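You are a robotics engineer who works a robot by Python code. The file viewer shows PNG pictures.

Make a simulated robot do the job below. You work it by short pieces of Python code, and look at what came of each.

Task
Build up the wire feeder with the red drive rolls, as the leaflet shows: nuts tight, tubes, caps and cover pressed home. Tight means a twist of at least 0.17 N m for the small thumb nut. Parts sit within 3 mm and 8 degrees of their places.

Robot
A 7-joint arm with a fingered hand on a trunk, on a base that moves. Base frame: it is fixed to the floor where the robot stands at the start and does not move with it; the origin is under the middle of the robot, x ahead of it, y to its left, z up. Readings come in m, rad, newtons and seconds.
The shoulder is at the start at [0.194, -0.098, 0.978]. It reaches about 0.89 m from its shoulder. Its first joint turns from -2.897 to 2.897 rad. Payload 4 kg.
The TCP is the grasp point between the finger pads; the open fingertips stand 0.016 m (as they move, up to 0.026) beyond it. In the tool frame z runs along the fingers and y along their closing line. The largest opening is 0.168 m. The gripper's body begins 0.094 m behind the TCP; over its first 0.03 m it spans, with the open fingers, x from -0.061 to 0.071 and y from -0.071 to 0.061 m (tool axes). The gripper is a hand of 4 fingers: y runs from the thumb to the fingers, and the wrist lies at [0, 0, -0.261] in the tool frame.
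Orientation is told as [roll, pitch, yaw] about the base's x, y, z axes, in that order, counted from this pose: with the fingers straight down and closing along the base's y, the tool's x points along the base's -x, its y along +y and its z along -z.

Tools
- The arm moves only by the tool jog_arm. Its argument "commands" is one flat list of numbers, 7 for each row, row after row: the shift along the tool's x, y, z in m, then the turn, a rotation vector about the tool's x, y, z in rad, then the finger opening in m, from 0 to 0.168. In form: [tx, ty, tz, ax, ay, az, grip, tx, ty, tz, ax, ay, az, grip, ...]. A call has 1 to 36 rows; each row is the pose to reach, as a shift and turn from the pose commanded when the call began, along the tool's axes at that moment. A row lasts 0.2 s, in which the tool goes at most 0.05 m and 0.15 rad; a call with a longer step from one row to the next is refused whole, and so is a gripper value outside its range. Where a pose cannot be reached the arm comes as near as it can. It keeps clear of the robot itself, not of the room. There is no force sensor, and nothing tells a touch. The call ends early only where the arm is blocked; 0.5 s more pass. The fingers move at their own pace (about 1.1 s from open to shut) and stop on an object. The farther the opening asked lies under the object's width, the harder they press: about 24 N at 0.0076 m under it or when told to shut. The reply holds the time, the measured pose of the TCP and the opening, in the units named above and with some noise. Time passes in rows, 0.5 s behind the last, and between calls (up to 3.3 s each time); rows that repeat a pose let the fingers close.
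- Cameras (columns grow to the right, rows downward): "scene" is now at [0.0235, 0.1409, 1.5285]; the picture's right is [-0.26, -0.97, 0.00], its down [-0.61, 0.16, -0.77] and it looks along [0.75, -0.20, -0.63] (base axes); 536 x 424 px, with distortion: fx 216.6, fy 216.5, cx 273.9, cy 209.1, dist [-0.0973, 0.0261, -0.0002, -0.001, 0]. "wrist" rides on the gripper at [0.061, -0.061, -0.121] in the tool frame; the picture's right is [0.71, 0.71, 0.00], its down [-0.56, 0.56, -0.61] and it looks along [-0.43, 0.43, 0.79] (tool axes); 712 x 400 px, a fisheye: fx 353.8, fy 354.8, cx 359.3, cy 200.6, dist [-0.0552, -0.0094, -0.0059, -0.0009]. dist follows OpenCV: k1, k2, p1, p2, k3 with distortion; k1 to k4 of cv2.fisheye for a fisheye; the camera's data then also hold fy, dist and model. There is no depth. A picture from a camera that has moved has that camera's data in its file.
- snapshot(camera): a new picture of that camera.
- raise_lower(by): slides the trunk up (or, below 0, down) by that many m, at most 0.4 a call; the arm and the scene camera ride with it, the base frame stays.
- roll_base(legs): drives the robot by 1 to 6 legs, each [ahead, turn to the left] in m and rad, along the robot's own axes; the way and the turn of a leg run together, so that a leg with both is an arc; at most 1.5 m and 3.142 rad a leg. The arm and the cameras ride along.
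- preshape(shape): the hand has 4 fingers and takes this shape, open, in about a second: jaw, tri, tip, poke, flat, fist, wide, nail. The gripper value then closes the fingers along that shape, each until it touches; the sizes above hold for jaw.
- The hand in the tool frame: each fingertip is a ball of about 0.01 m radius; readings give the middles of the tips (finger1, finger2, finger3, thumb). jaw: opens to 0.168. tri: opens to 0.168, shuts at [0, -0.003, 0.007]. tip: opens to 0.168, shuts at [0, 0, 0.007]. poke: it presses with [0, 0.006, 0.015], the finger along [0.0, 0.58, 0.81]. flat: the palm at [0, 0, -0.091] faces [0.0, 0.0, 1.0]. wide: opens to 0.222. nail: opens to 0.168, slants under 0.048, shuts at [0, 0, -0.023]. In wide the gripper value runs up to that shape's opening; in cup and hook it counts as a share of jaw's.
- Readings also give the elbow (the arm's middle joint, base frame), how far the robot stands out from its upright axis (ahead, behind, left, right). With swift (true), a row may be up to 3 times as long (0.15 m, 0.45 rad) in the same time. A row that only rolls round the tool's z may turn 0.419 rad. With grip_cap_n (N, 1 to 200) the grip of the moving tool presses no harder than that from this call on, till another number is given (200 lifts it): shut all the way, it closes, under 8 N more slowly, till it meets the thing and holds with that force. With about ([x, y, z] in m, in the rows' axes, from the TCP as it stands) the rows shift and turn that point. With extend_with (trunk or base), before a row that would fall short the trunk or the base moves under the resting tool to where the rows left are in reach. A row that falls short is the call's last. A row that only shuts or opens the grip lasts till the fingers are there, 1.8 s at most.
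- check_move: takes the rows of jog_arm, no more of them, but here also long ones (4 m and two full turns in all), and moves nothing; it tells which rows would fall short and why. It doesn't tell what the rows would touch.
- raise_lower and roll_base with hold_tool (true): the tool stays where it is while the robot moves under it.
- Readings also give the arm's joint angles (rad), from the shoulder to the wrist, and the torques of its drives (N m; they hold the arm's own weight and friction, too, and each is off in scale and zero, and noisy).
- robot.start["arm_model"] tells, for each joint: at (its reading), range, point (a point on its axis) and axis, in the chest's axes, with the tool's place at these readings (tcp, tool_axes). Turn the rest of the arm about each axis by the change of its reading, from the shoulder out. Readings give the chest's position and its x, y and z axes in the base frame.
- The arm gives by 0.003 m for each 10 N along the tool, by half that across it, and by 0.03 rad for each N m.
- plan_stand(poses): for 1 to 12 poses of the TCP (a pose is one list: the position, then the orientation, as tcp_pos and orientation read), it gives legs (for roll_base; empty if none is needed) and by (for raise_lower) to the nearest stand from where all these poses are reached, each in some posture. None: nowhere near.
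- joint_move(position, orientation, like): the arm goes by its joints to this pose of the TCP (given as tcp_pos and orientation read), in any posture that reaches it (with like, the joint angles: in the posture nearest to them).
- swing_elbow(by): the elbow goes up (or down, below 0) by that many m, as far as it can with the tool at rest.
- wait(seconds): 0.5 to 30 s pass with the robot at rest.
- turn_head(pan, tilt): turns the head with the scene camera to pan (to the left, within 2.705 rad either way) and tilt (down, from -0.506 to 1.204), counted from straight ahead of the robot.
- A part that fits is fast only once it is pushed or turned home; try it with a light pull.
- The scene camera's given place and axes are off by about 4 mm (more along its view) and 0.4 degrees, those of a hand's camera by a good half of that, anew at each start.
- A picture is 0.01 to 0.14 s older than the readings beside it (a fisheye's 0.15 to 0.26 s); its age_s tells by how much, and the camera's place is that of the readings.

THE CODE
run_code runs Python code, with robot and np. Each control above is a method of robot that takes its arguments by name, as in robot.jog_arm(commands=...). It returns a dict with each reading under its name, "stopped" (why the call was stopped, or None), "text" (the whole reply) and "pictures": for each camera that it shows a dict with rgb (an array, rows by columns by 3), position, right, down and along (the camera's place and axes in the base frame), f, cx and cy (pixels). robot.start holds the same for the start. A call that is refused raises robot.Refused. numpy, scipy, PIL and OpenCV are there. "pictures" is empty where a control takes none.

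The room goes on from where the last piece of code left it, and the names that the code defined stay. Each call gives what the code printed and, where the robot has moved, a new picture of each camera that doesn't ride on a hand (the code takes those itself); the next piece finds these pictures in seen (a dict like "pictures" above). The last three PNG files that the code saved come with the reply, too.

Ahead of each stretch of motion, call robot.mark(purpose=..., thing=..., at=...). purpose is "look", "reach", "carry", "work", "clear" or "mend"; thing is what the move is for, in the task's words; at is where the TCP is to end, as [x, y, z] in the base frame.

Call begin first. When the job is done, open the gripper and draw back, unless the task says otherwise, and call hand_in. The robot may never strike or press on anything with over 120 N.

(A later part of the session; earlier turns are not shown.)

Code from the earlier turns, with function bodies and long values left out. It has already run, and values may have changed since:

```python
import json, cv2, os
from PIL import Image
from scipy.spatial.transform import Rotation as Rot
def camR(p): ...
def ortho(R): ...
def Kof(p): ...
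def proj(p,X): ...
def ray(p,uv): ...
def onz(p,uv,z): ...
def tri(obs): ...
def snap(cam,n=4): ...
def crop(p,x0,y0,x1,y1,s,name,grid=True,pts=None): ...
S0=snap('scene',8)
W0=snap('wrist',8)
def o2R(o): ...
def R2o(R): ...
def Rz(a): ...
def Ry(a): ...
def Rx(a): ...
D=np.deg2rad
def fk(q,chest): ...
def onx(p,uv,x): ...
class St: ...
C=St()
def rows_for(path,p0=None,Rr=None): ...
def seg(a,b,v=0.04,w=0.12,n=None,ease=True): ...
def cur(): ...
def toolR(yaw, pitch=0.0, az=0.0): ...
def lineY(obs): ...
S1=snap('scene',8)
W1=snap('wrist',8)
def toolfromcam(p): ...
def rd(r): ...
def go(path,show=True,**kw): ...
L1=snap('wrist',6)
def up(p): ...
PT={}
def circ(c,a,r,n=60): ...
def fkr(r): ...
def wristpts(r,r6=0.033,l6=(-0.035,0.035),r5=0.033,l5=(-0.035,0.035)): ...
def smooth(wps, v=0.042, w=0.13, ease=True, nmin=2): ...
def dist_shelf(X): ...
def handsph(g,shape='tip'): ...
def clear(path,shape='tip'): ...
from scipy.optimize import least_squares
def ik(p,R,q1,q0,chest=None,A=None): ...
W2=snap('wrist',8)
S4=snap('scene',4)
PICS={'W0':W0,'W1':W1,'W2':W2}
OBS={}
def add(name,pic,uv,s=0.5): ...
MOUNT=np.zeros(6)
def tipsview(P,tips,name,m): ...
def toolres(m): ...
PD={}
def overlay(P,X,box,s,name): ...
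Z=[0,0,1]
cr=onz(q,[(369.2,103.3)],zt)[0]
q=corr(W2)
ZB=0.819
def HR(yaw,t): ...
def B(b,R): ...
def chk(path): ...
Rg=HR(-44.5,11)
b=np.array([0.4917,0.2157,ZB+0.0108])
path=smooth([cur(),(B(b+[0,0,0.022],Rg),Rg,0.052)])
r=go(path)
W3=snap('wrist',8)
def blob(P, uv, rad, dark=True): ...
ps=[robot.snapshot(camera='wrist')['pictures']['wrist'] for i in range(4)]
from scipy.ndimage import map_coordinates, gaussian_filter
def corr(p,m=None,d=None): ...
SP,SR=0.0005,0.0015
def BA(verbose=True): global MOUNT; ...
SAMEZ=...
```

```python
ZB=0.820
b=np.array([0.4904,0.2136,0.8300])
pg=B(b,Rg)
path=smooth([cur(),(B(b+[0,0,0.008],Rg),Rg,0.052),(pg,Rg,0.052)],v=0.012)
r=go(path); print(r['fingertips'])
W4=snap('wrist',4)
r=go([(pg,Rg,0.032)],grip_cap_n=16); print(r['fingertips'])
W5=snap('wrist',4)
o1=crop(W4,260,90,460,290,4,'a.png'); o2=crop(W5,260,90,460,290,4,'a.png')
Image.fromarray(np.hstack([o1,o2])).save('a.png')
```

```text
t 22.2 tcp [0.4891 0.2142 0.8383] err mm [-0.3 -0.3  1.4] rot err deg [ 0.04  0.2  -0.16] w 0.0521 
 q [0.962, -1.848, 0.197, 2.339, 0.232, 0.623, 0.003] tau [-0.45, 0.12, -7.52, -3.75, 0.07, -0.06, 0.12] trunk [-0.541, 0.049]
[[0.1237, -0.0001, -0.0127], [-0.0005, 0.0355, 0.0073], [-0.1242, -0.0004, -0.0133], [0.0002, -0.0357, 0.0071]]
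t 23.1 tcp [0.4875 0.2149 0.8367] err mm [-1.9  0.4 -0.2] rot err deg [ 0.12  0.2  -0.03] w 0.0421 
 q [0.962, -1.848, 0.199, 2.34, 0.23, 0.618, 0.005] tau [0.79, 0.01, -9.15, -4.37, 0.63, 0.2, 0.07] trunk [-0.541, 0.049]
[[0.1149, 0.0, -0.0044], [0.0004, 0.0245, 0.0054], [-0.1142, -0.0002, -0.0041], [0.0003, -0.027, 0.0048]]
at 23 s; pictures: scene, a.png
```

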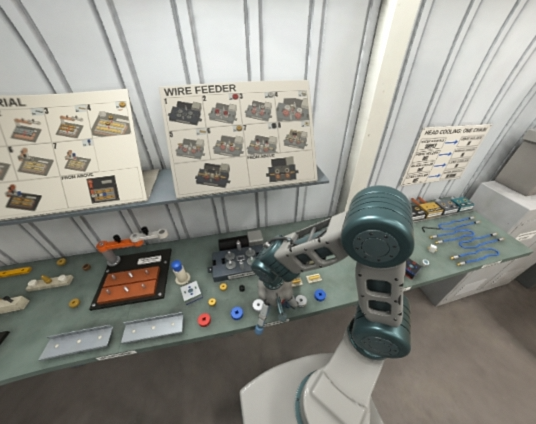

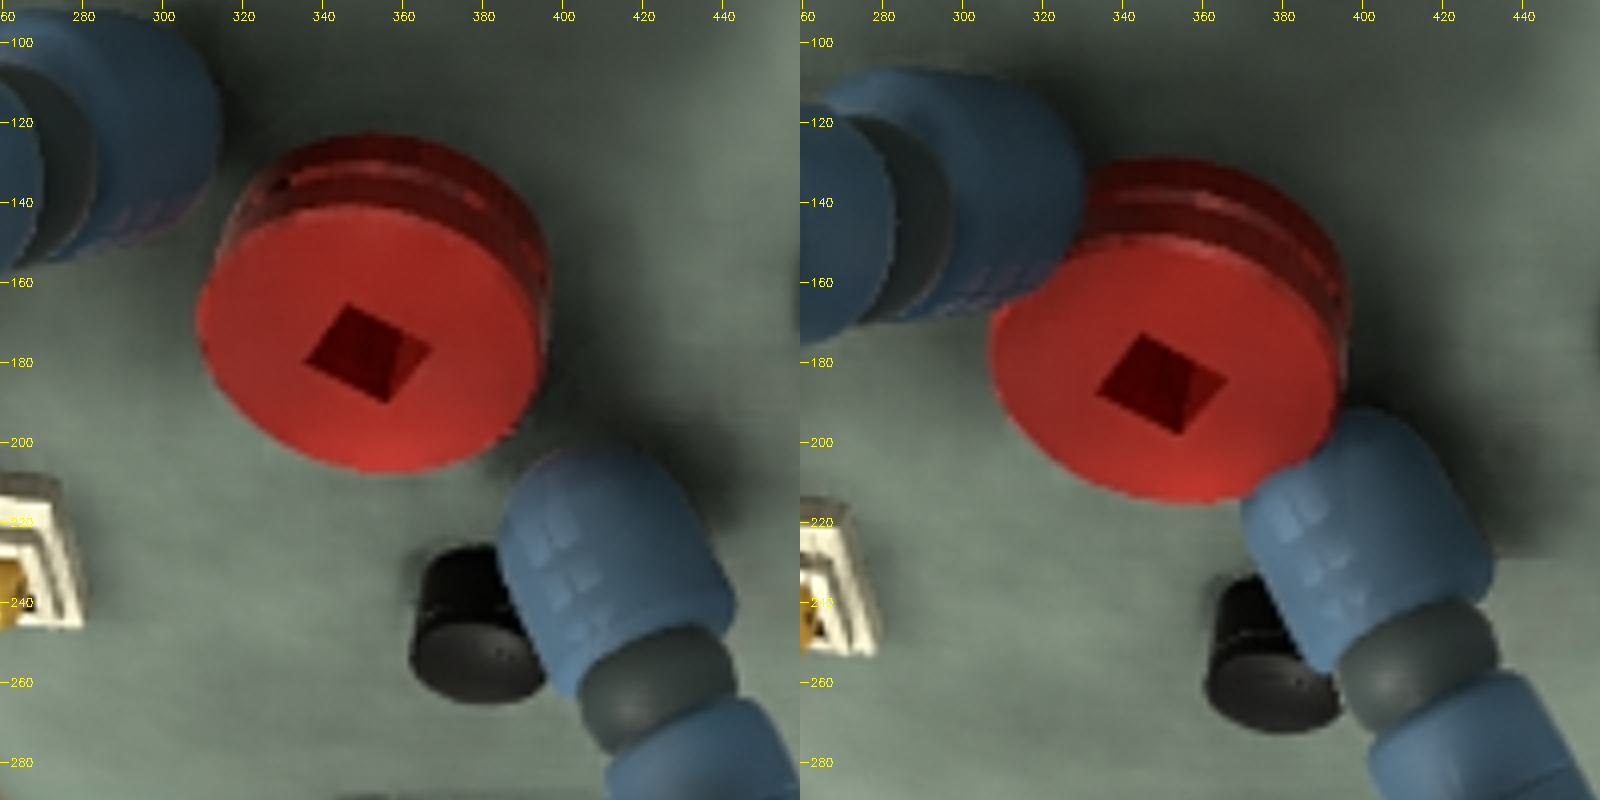

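```python
r=robot.wait(seconds=0.5); print(r['text']); rd(r)
W6=snap('wrist',4); S5=snap('scene',4)
def tipsph(P,tips):
    pp,RR=toolfromcam(P); q=corr(P); out=[]
    for t in tips:
        c=pp+RR@np.array(t); out.append(circ(c,c-q['position'],0.01,40))
    return np.vstack(out)
X=np.vstack([tipsph(W6,[r['fingertips'][1],r['fingertips'][3]]),circ(PT['red1'],Z,0.019),circ(PT['red1']-[0,0,0.014],Z,0.019)])
o=overlay(W6,X,(260,90,460,290),6,'a.png')
crop(W6,0,0,712,400,2,'b.png')
print(toolfromcam(W6)[0],C.p)
```

```text
clock: 23.6
tcp_pos: [0.4876, 0.2149, 0.8368]
orientation: [-0.001, -0.188, -0.777]
width: 0.0421
shape: tip
fingertips: [[0.1059, 0.0008, 0.001], [0.0004, 0.0245, 0.0054], [-0.1052, 0.0, 0.0018], [0.0003, -0.027, 0.0048]]
joint angles: [0.962, -1.848, 0.199, 2.34, 0.23, 0.618, 0.005]
joint torques: [0.34, 0.35, -8.89, -4.2, 0.59, 0.19, 0.05]
elbow: [0.3253, 0.1069, 1.3052]
trunk travel left (down, up): [-0.541, 0.049]
robot x, y, heading: [0.1129, 0.1653, 0.041]
stands out: [0.463, 0.26, 0.267, 0.267]
chest position: [0.114, 0.1664, 1.0582]
chest axes: [[0.999, 0.045, 0.0], [-0.045, 0.999, 0.0], [0.0, 0.0, 1.0]]
head pan, tilt: [-0.26, 0.686]
[0.48950729 0.21430592 0.83656985] [0.48944734 0.21453618 0.83687139]
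at 24 s; pictures: scene, a.png, b.png
```

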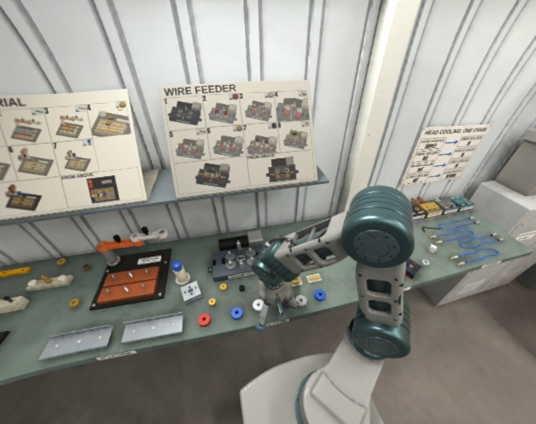

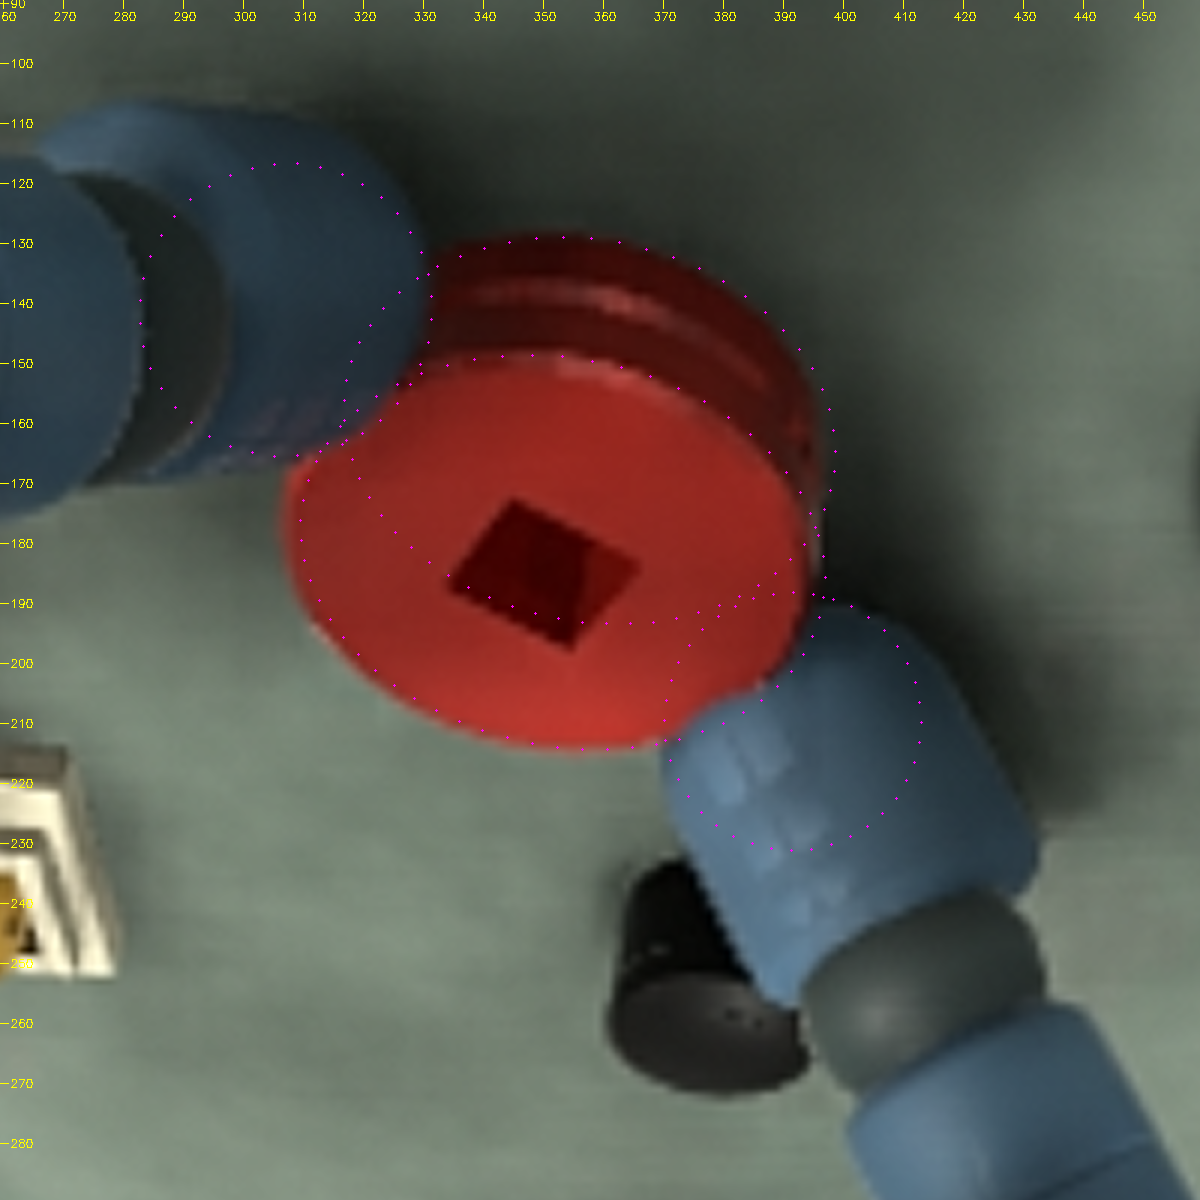

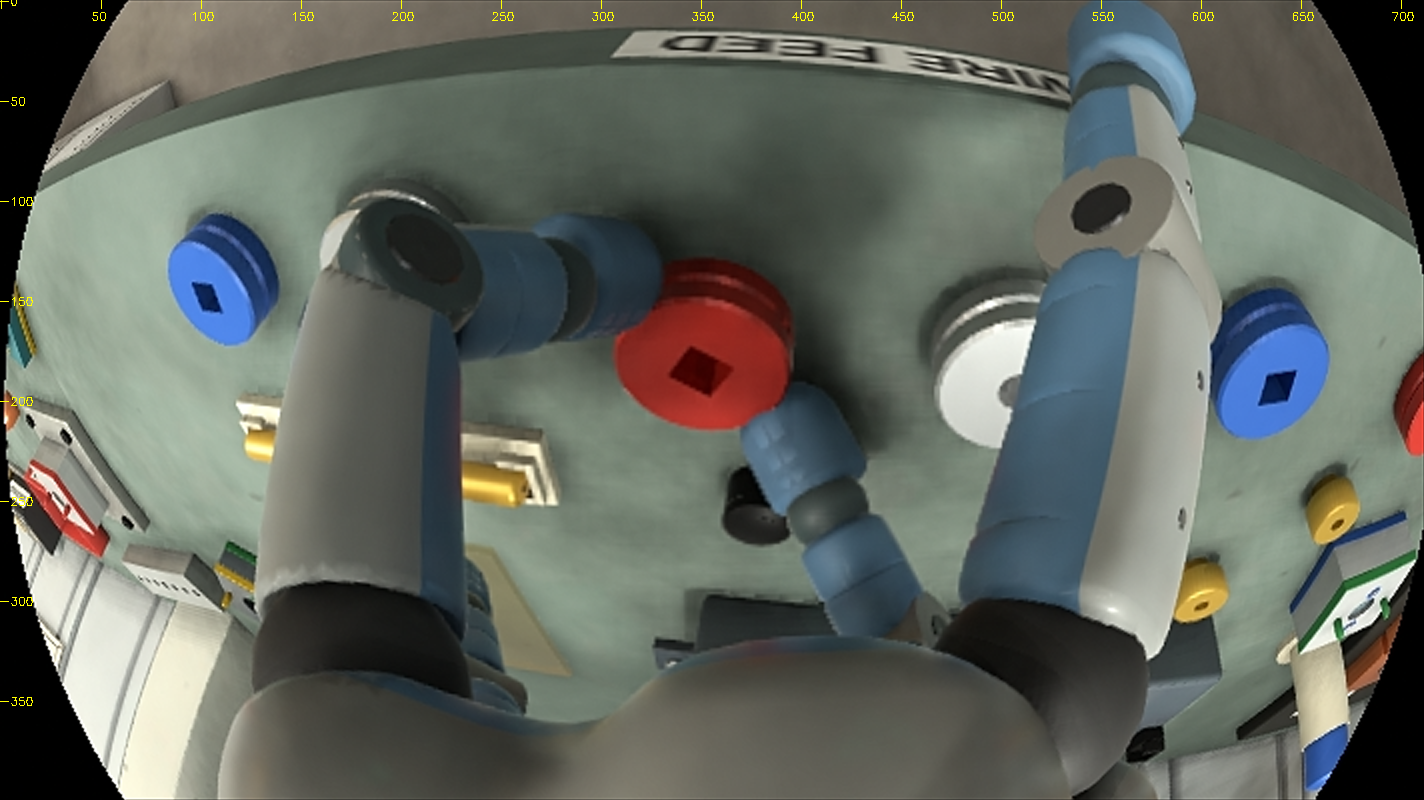

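```python
print(robot.check_move(commands=[0,0,0,0,0,0,0.032])['text'])
W7=snap('wrist',2)
print(toolfromcam(W7)[0],W7['age_s'])
crop(W7,0,0,712,400,2,'b.png')
```

```text
every row is in reach
fingertips at the last pose, as now bent (base frame): [[0.415, 0.288, 0.816], [0.507, 0.232, 0.832], [0.563, 0.142, 0.855], [0.471, 0.195, 0.832]]
[0.48950729 0.21430592 0.83656985] 0.259
at 24 s; pictures: scene, b.png
```

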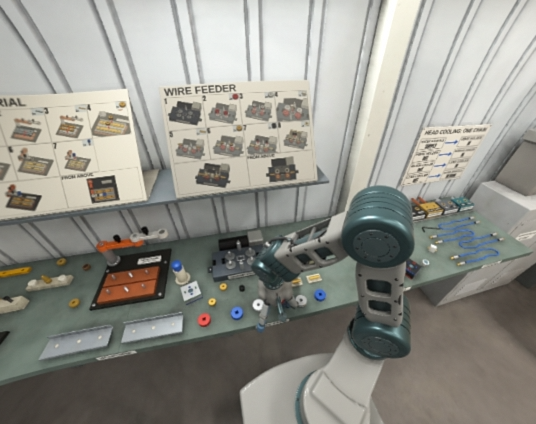

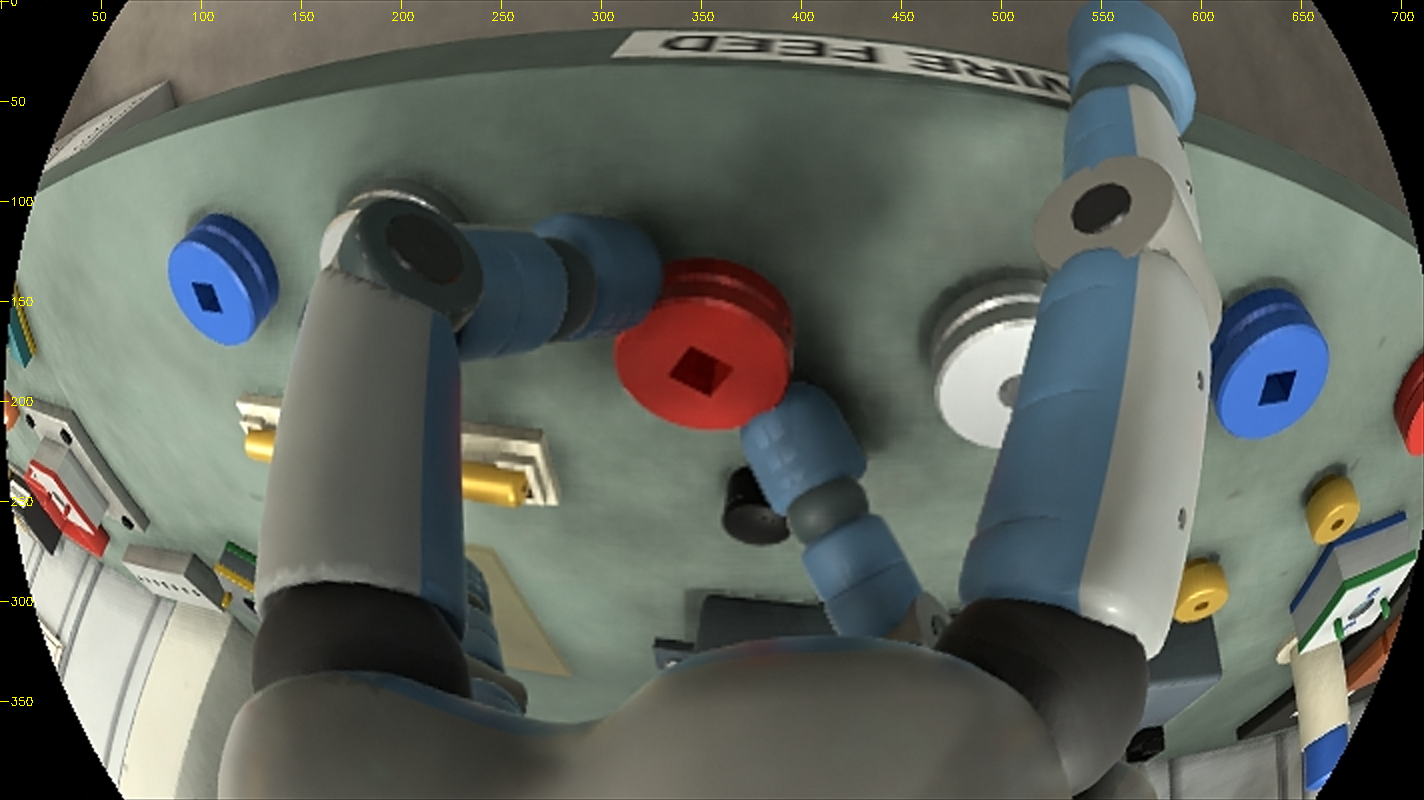

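```python
o1=crop(S4,300,165,340,195,15,'a.png'); o2=crop(S4,160,180,200,210,15,'a.png')
o3=crop(L1,470,0,520,37.5,12,'a.png'); o4=crop(W0,20,320,70,380,12,'a.png')[:450]
o4=crop(W0,20,322,70,372,9,'a.png'); o4=np.pad(o4,((0,0),(0,150),(0,0)))
Image.fromarray(np.vstack([np.hstack([o1,o2]),np.hstack([o3[:450,:600],o4[:450,:600]])])).save('a.png')
```

```text
at 24 s; pictures: a.png
```

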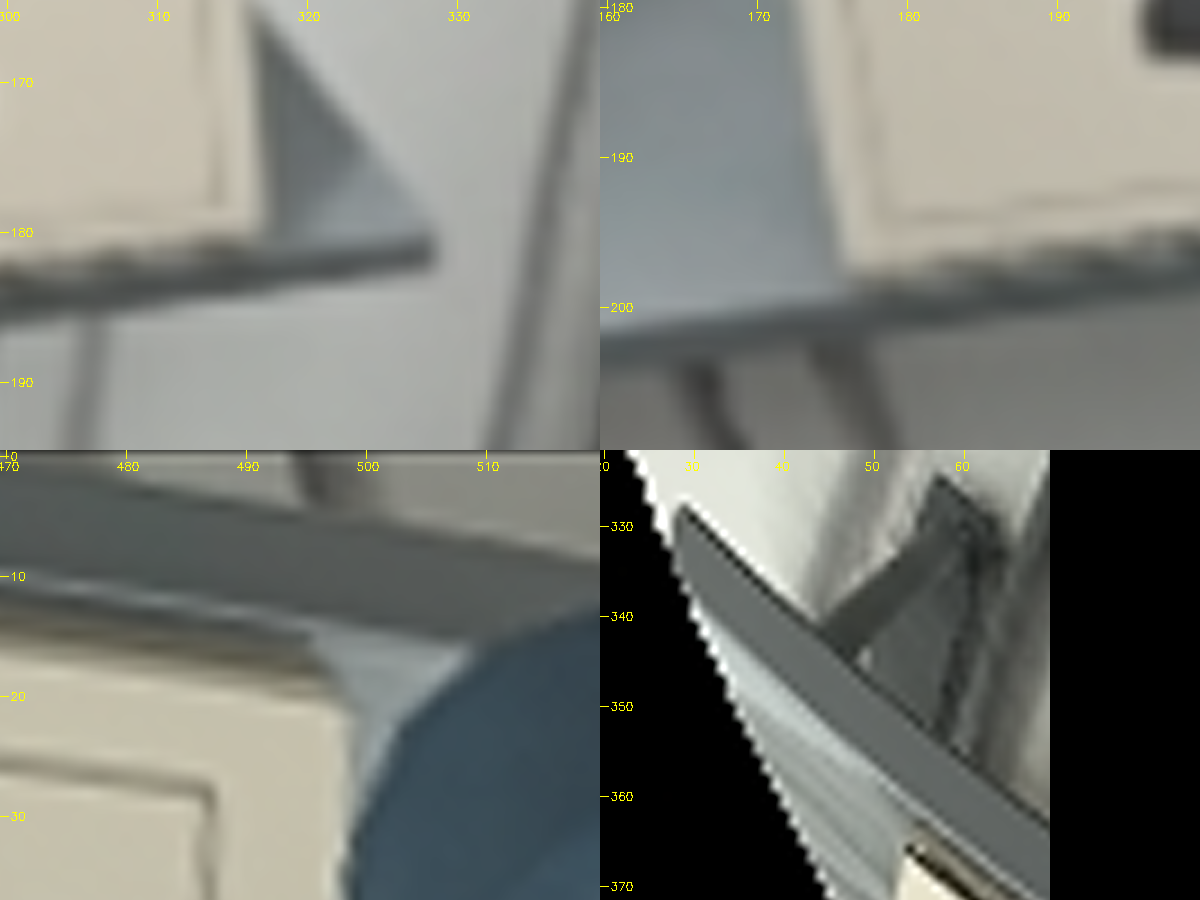

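```python
sobs=[(S0,'red1',(220.7,282.6)),(S0,'red2',(148.9,301.6)),(S0,'blue1',(260.7,277)),(S0,'blue2',(180,294.8)),(S0,'white2',(201.2,287.4)),(S0,'nut1',(171,272.1)),(S0,'nut2',(158.5,285.9)),
(S1,'red1',(278.1,299)),(S1,'red2',(203.5,318.5)),(S1,'blue1',(319.6,293.7)),(S1,'blue2',(236.2,311.8)),(S1,'white2',(257.9,304.2)),(S1,'nut1',(222.6,285.9)),(S1,'nut2',(211.3,301)),(S1,'postB',(237.7,240.3))]
def fs(m): return np.r_[m[:3]/0.004,m[3:]/0.007,np.concatenate([(proj(corr(P,m),PT[k])[0]-uv)/0.3 for P,k,uv in sobs])]
s=least_squares(fs,np.zeros(6),x_scale=0.001); SM=s.x; print(SM*1000,np.abs(s.fun[6:]).max())
cs=lambda P: corr(P,SM)
print('corner',tri([(cs(S4),(328.2,182.3)),(corr(W0),(28.7,327.5))]))
print('leaf BR',tri([(cs(S4),(317.3,180)),(corr(W0),(53.3,366))]))
print('leaf BL',tri([(cs(S4),(176,197.5)),(cs(S0),(115.5,188.5))]))
print('low edge',lineY([(cs(S0),(90,197)),(cs(S0),(120,192.5)),(cs(S0),(180,184)),(cs(S4),(170,203.2)),(cs(S4),(310,184.6)),(corr(W0),(30,328)),(corr(W0),(65,358.5)),(corr(W0),(107,388.5)),(corr(W1),(12,281)),(corr(W1),(50,321.5)),(corr(W1),(112,368))]))
def edgefit(P,model,x0,sig,search=(3,2,1.5),chan=None,mask=None,verbose=False):
    # model(x)->(pts3d Nx3, tangent Nx3); looks for the strongest colour edge along the normal
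    q=P if P.get('done') else corr(P); im=gaussian_filter(P['rgb'].astype(float),(0.6,0.6,0)); x=np.array(x0,float)
    for sr in search:
        X,T=model(x); u=proj(q,X); t=proj(q,X+T*1e-4)-u; t/=np.linalg.norm(t,axis=1)[:,None]; nrm=np.c_[-t[:,1],t[:,0]]
        ds=np.arange(-sr-0.5,sr+0.51,0.1); pts=u[:,None,:]+ds[None,:,None]*nrm[:,None,:]
        prof=np.stack([map_coordinates(im[:,:,c],[pts[...,1],pts[...,0]],order=3,mode='nearest') for c in range(3)],-1)
        if chan is not None: prof=(prof@np.array(chan,float))[...,None]
        g=np.linalg.norm(prof[:,10:]-prof[:,:-10],axis=2); k=g.argmax(1); off=ds[5:-5][k]; st=g.max(1)
        ok=(k>0)&(k<g.shape[1]-1)&(st>5)
        if mask is not None: ok&=mask(u)
        tgt=u+off[:,None]*nrm
        def f(y): return np.r_[((proj(q,model(y)[0])-tgt)*nrm).sum(1)[ok]/0.3,(y-x0)/sig]
        s=least_squares(f,x,loss='cauchy',x_scale=np.minimum(sig,0.001)); x=s.x
    sd=np.sqrt(np.diag(np.linalg.inv(s.jac.T@s.jac)))
    if verbose: print('n',ok.sum(),'/',len(ok),'med res px',(np.median(np.abs(s.fun[:ok.sum()]))*0.3).round(2))
    return x,sd
def arc(c,R,r,h,a0=0,a1=2*np.pi,n=60):
    t=np.linspace(a0,a1,n,endpoint=False)
    return c+np.c_[r*np.cos(t),r*np.sin(t),np.full(n,h)]@R.T, np.c_[-np.sin(t),np.cos(t),np.zeros(n)]@R.T
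def line(a,b,n=8,m=0.15):
    s=np.linspace(m,1-m,n)[:,None]; return a+(b-a)*s, np.tile((b-a)/np.linalg.norm(b-a),(n,1))
def cat(L): return np.vstack([l[0] for l in L]),np.vstack([l[1] for l in L])
def rollmodel(P,square=True,r=0.019,H=0.014,hw=0.0052,rh=0.0047):
    cam=P['position']
    def model(x):
        c=x[:3]; R=Rot.from_rotvec([x[3],x[4],0]).as_matrix()@Rz(x[5])
        v=R.T@(cam-c); a=np.arctan2(v[1],v[0])
        L=[arc(c,R,r-0.0002,-0.0003,a+1.5,a+2*np.pi-1.5,50),arc(c,R,r-0.0002,-H+0.0003,a-1.2,a+1.2,36)]
        if square:
            k=[c+R@np.array([sx*hw,sy*hw,0]) for sx,sy in((1,1),(-1,1),(-1,-1),(1,-1))]
            L+=[line(k[i],k[(i+1)%4],12) for i in range(4)]
        else: L.append(arc(c,R,rh,0,n=40))
        return cat(L)
    return model
for P,nm in((W3,'W3'),(W4,'W4'),(W6,'W6')):
    m=rollmodel(P); x0=np.r_[PT['red1'],0,0,D(61)]
    if nm!='W3':
        c=onz(corr(P),[blob(P,(351,178) if nm=='W4' else (350,185),22)],0.8342)[0]; x0[:3]=c
    x,sd=edgefit(P,m,x0,np.array([.005,.005,.005,.1,.1,.2]),verbose=True)
    pp,RR=toolfromcam(P)
    print(nm,x[:3].round(4),np.rad2deg(x[3:]).round(2),(sd[:3]*1000).round(2),np.rad2deg(sd[3:]).round(2),'in tool',(RR.T@(x[:3]-pp)*1000).round(2))
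o=overlay(W6,m(x)[0],(290,110,420,240),8,'a.png')
```

```text
[ 0.58036634 -1.66043215  5.81186079  0.53319742  1.28725818 -0.20862435] 1.392182535899925
corner (array([0.67105025, 0.01221089, 1.15728255]), [0.0010588670432110465, 0.001058867043211042])
leaf BR (array([0.66519197, 0.05399787, 1.17453252]), [0.0010334320651668764, 0.001033432065166962])
leaf BL (array([0.6652105 , 0.47084567, 1.1738967 ]), [7.611769664527051e-05, 7.611769664561487e-05])
low edge (array([0.6681, 1.1563]), array([-0.0002, -0.0002, -0.0014, -0.001 ,  0.0024,  0.0001, -0.0004,
        0.0005, -0.0003,  0.0003,  0.0002]))
n 133 / 134 med res px 0.2
W3 [0.4873 0.2132 0.8376] [ 0.39  2.22 60.46] [0.14 0.04 0.2 ] [0.35 0.27 0.74] in tool [ 4.3  -4.13 19.76]
n 129 / 134 med res px 0.19
W4 [0.4873 0.2149 0.8359] [ 0.3   1.92 61.43] [0.13 0.04 0.17] [0.36 0.27 0.67] in tool [ 1.29 -2.48  2.34]
n 117 / 134 med res px 0.22
W6 [0.487  0.2132 0.8387] [-5.000e-02  2.230e+00  6.053e+01] [0.2  0.04 0.24] [0.38 0.29 0.74] in tool [ 0.59 -2.61 -2.26]
at 24 s; pictures: a.png
```

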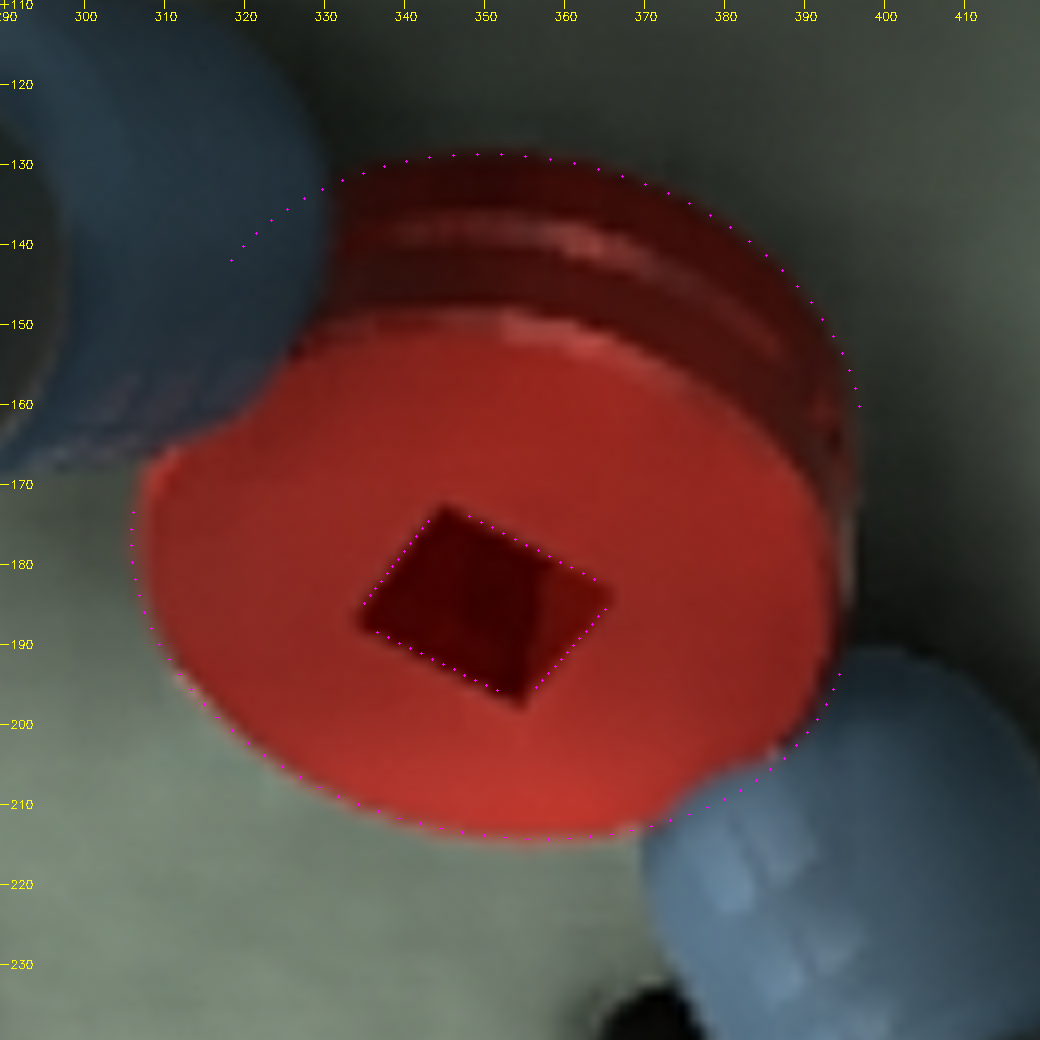

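```python
for P,nm,c0 in((W2,'W2',(369.2,103.3)),(W3,'W3',(354.4,150.9)),(W4,'W4',(351.3,178)),(W6,'W6',(350,185.2))):
    c=onz(corr(P),[c0],0.8342)[0]
    m=lambda y: rollmodel(P,True,y[3],y[4],y[5])(np.r_[y[0],y[1],0.8342,0,0,y[2]])
    y,sd=edgefit(P,m,np.r_[c[:2],D(61),0.019,0.014,0.0052],np.array([.005,.005,.2,.002,.002,.002]),verbose=True)
    print(nm,y[:2].round(4),np.rad2deg(y[2]).round(2),(y[3:]*1000).round(2),(c[:2]-y[:2])*1000)
o=overlay(W6,m(y)[0],(290,110,420,240),8,'a.png')
```

```text
n 134 / 134 med res px 0.2
W2 [0.4904 0.2143] 60.06 [18.98 16.28  5.25] [0.01869295 0.03852648]
n 134 / 134 med res px 0.19
W3 [0.49   0.2126] 60.09 [18.96 16.15  5.32] [-0.11587089  0.17736107]
n 134 / 134 med res px 0.19
W4 [0.4888 0.2146] 61.04 [18.76 15.46  5.22] [-0.11084533 -0.08282537]
n 125 / 134 med res px 0.11
W6 [0.4913 0.2123] 60.19 [18.99 16.42  5.35] [-0.16898735  0.13370965]
at 24 s; pictures: a.png
```

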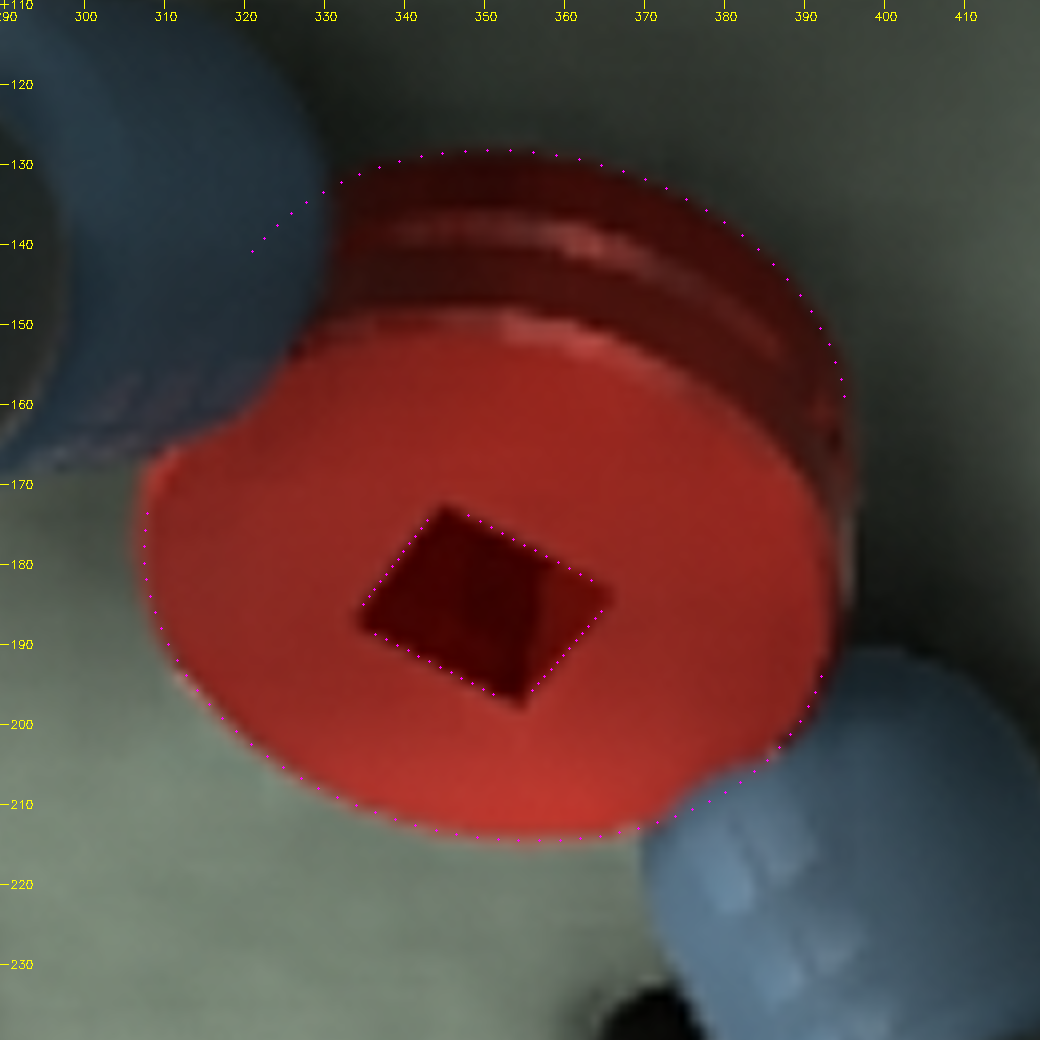

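```python
SHX=0.666
def hold(path,n=2): return path+[path[-1]]*n
def wristgap(r=None):
    r=C.last if r is None else r
    p,R,pts,axs=fkr(r); X=np.vstack([circ(pts[5]+axs[5]*l,axs[5],0.033) for l in np.linspace(-0.036,0.036,5)]+[circ(pts[4]+axs[4]*l,axs[4],0.035) for l in(-0.037,0.037)]+[circ(pts[6],axs[6],0.032)])
    return round(float(dist_shelf(X+(C.p-p)).min()),4)
def inhand(P,x):
    pp,RR=toolfromcam(P); R=Rot.from_rotvec([x[3],x[4],0]).as_matrix()@Rz(x[5]); return RR.T@(x[:3]-pp),RR.T@R
cT,RT=inhand(W6,np.r_[y[0],y[1],0.8342,0,0,y[2]]); print(cT)
Rp=HR(-14.2,11)
top=np.array([0.6505,0.2803,0.883+0.012+0.016])
pp_=top-Rp@cT
p0=C.p.copy()
path=smooth([cur(),(p0+[0,0,0.03],Rg,0.032),(np.array([0.56,0.245,0.918]),HR(-30,11),0.032),(pp_,Rp,0.032)],v=0.035)
path=hold(path); chk(path); print(len(path),clear(path).min())
robot.mark(purpose='carry',thing='red drive roll',at=list(pp_-[0,0,0.036]))
r=go(path); print(r['fingertips'],wristgap())
W8=snap('wrist',4); S6=snap('scene',4)
print(toolfromcam(W8)[0]-C.p)
crop(W8,0,0,712,400,2,'a.png')
crop(W8,260,60,480,280,6,'b.png')
crop(S6,190,170,330,300,8,'c.png')
```

```text
[-0.00222614 -0.00016028  0.00284698]
10 0.021
t 26.1 tcp [0.6483 0.2814 0.9151] err mm [0.4 0.3 1.7] rot err deg [ 0.01 -0.18  0.06] w 0.0421 
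 q [0.73, -1.389, 0.318, 1.831, 0.243, 0.866, -0.813] tau [0.38, -0.25, -12.69, -6.1, 0.52, -0.14, 0.1] trunk [-0.541, 0.049]
[[0.0971, -0.0005, 0.0048], [0.0004, 0.0245, 0.0054], [-0.0976, -0.0003, 0.0046], [0.0003, -0.027, 0.0048]] 0.0201
[ 7.07791012e-04  8.88152753e-05 -2.65729118e-04]
at 26 s; pictures: scene, a.png, b.png, c.png
```

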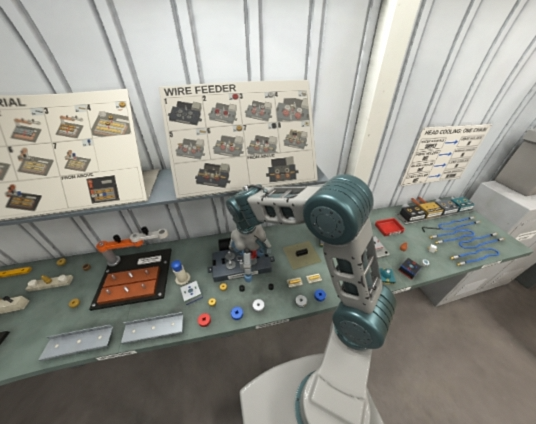

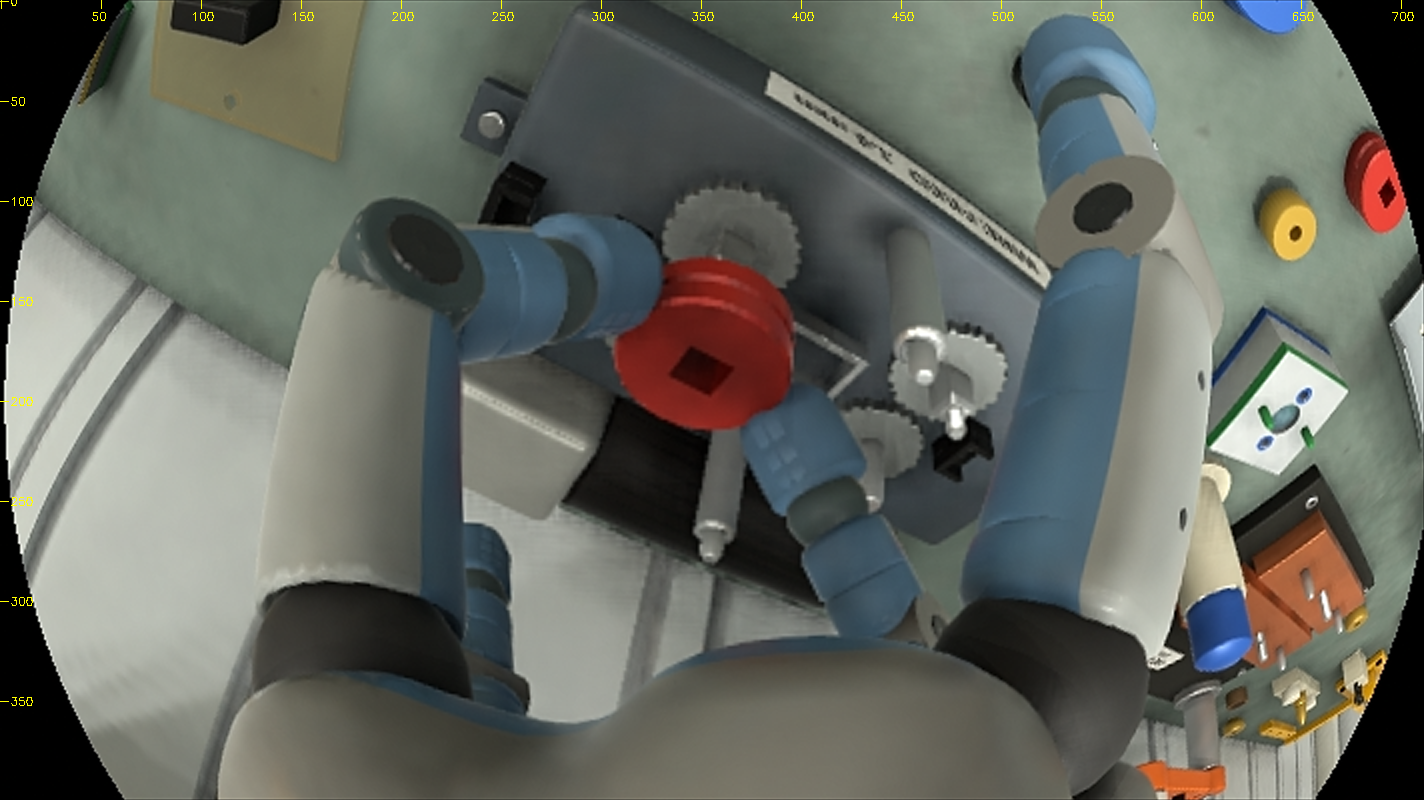

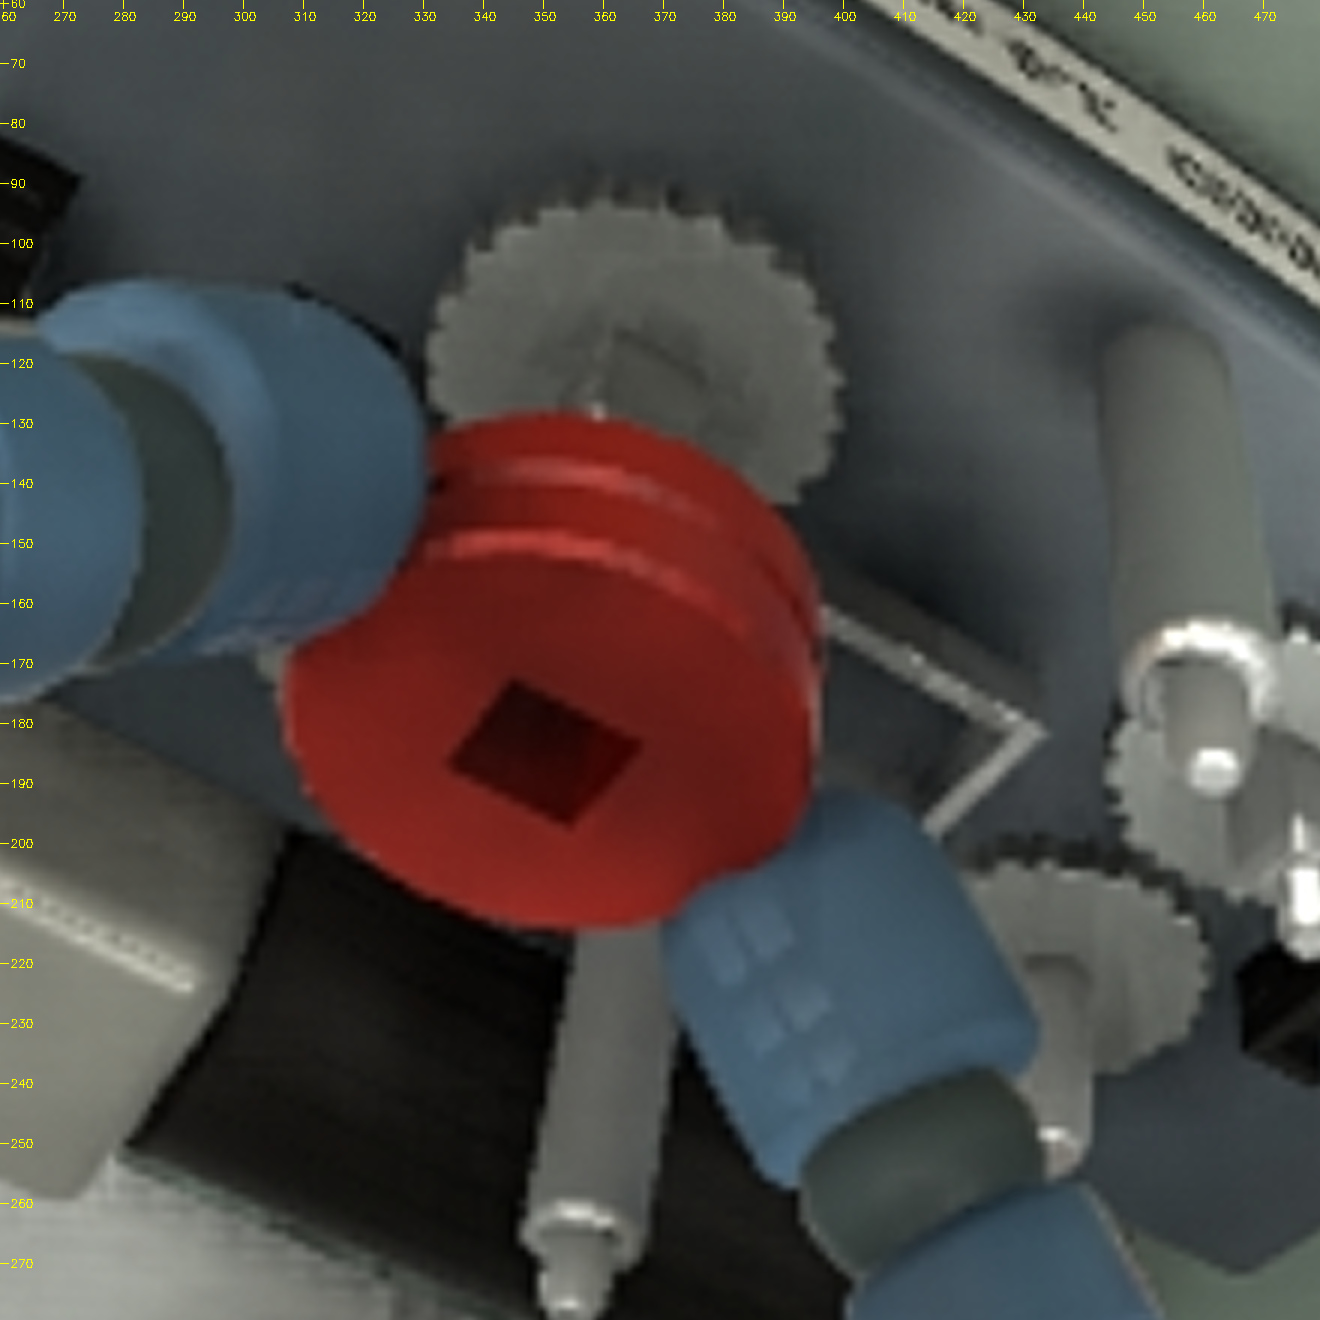

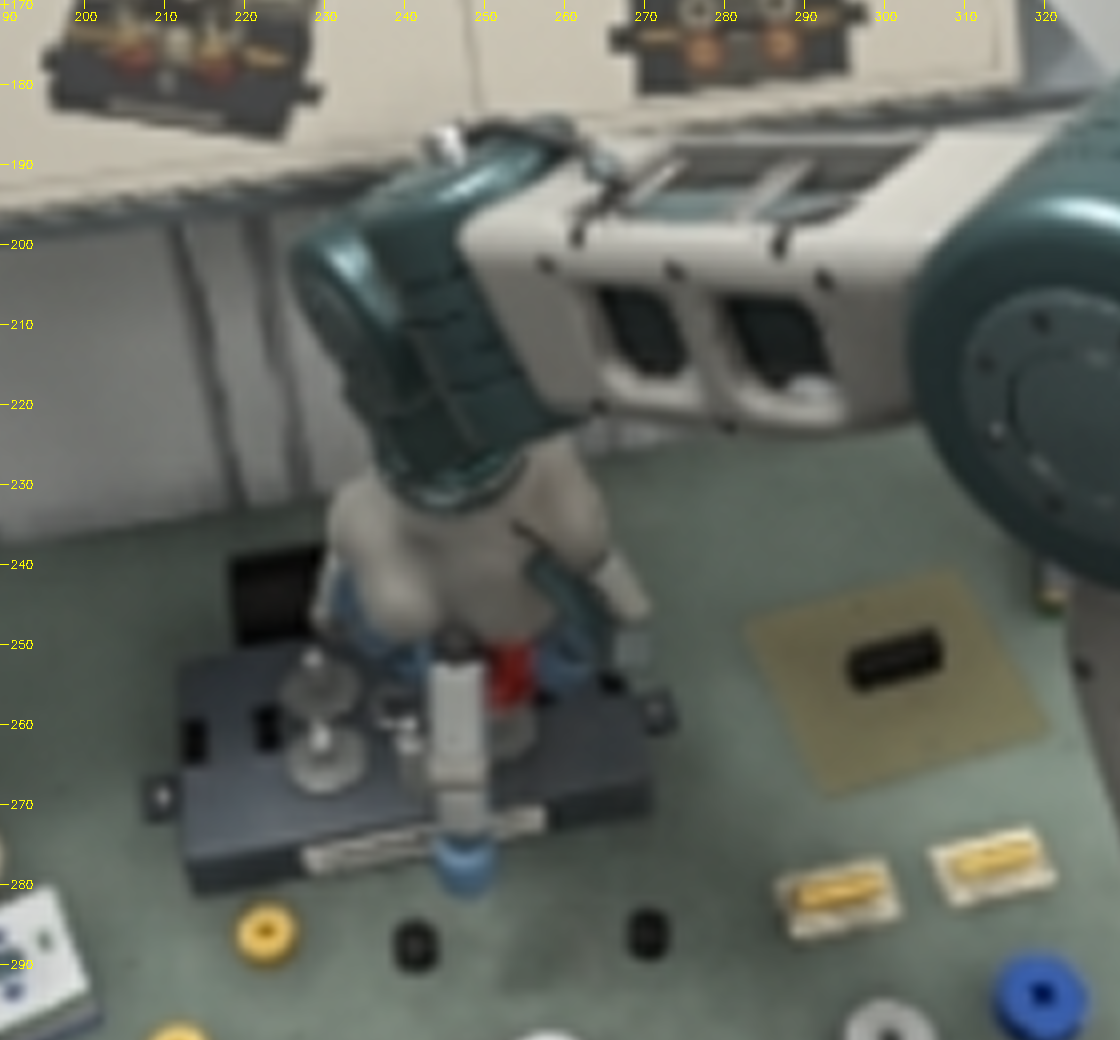

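```python
crop(W8,420,140,520,270,11,'a.png')
crop(W8,320,80,420,150,14,'b.png')
o1=crop(W8,370,25,410,65,12,'c.png'); o2=crop(W8,335,245,375,285,12,'c.png'); o3=crop(W8,225,35,275,85,9.6,'c.png')
Image.fromarray(np.hstack([o1,o2,o3])).save('c.png')
```

```text
at 26 s; pictures: a.png, b.png, c.png
```

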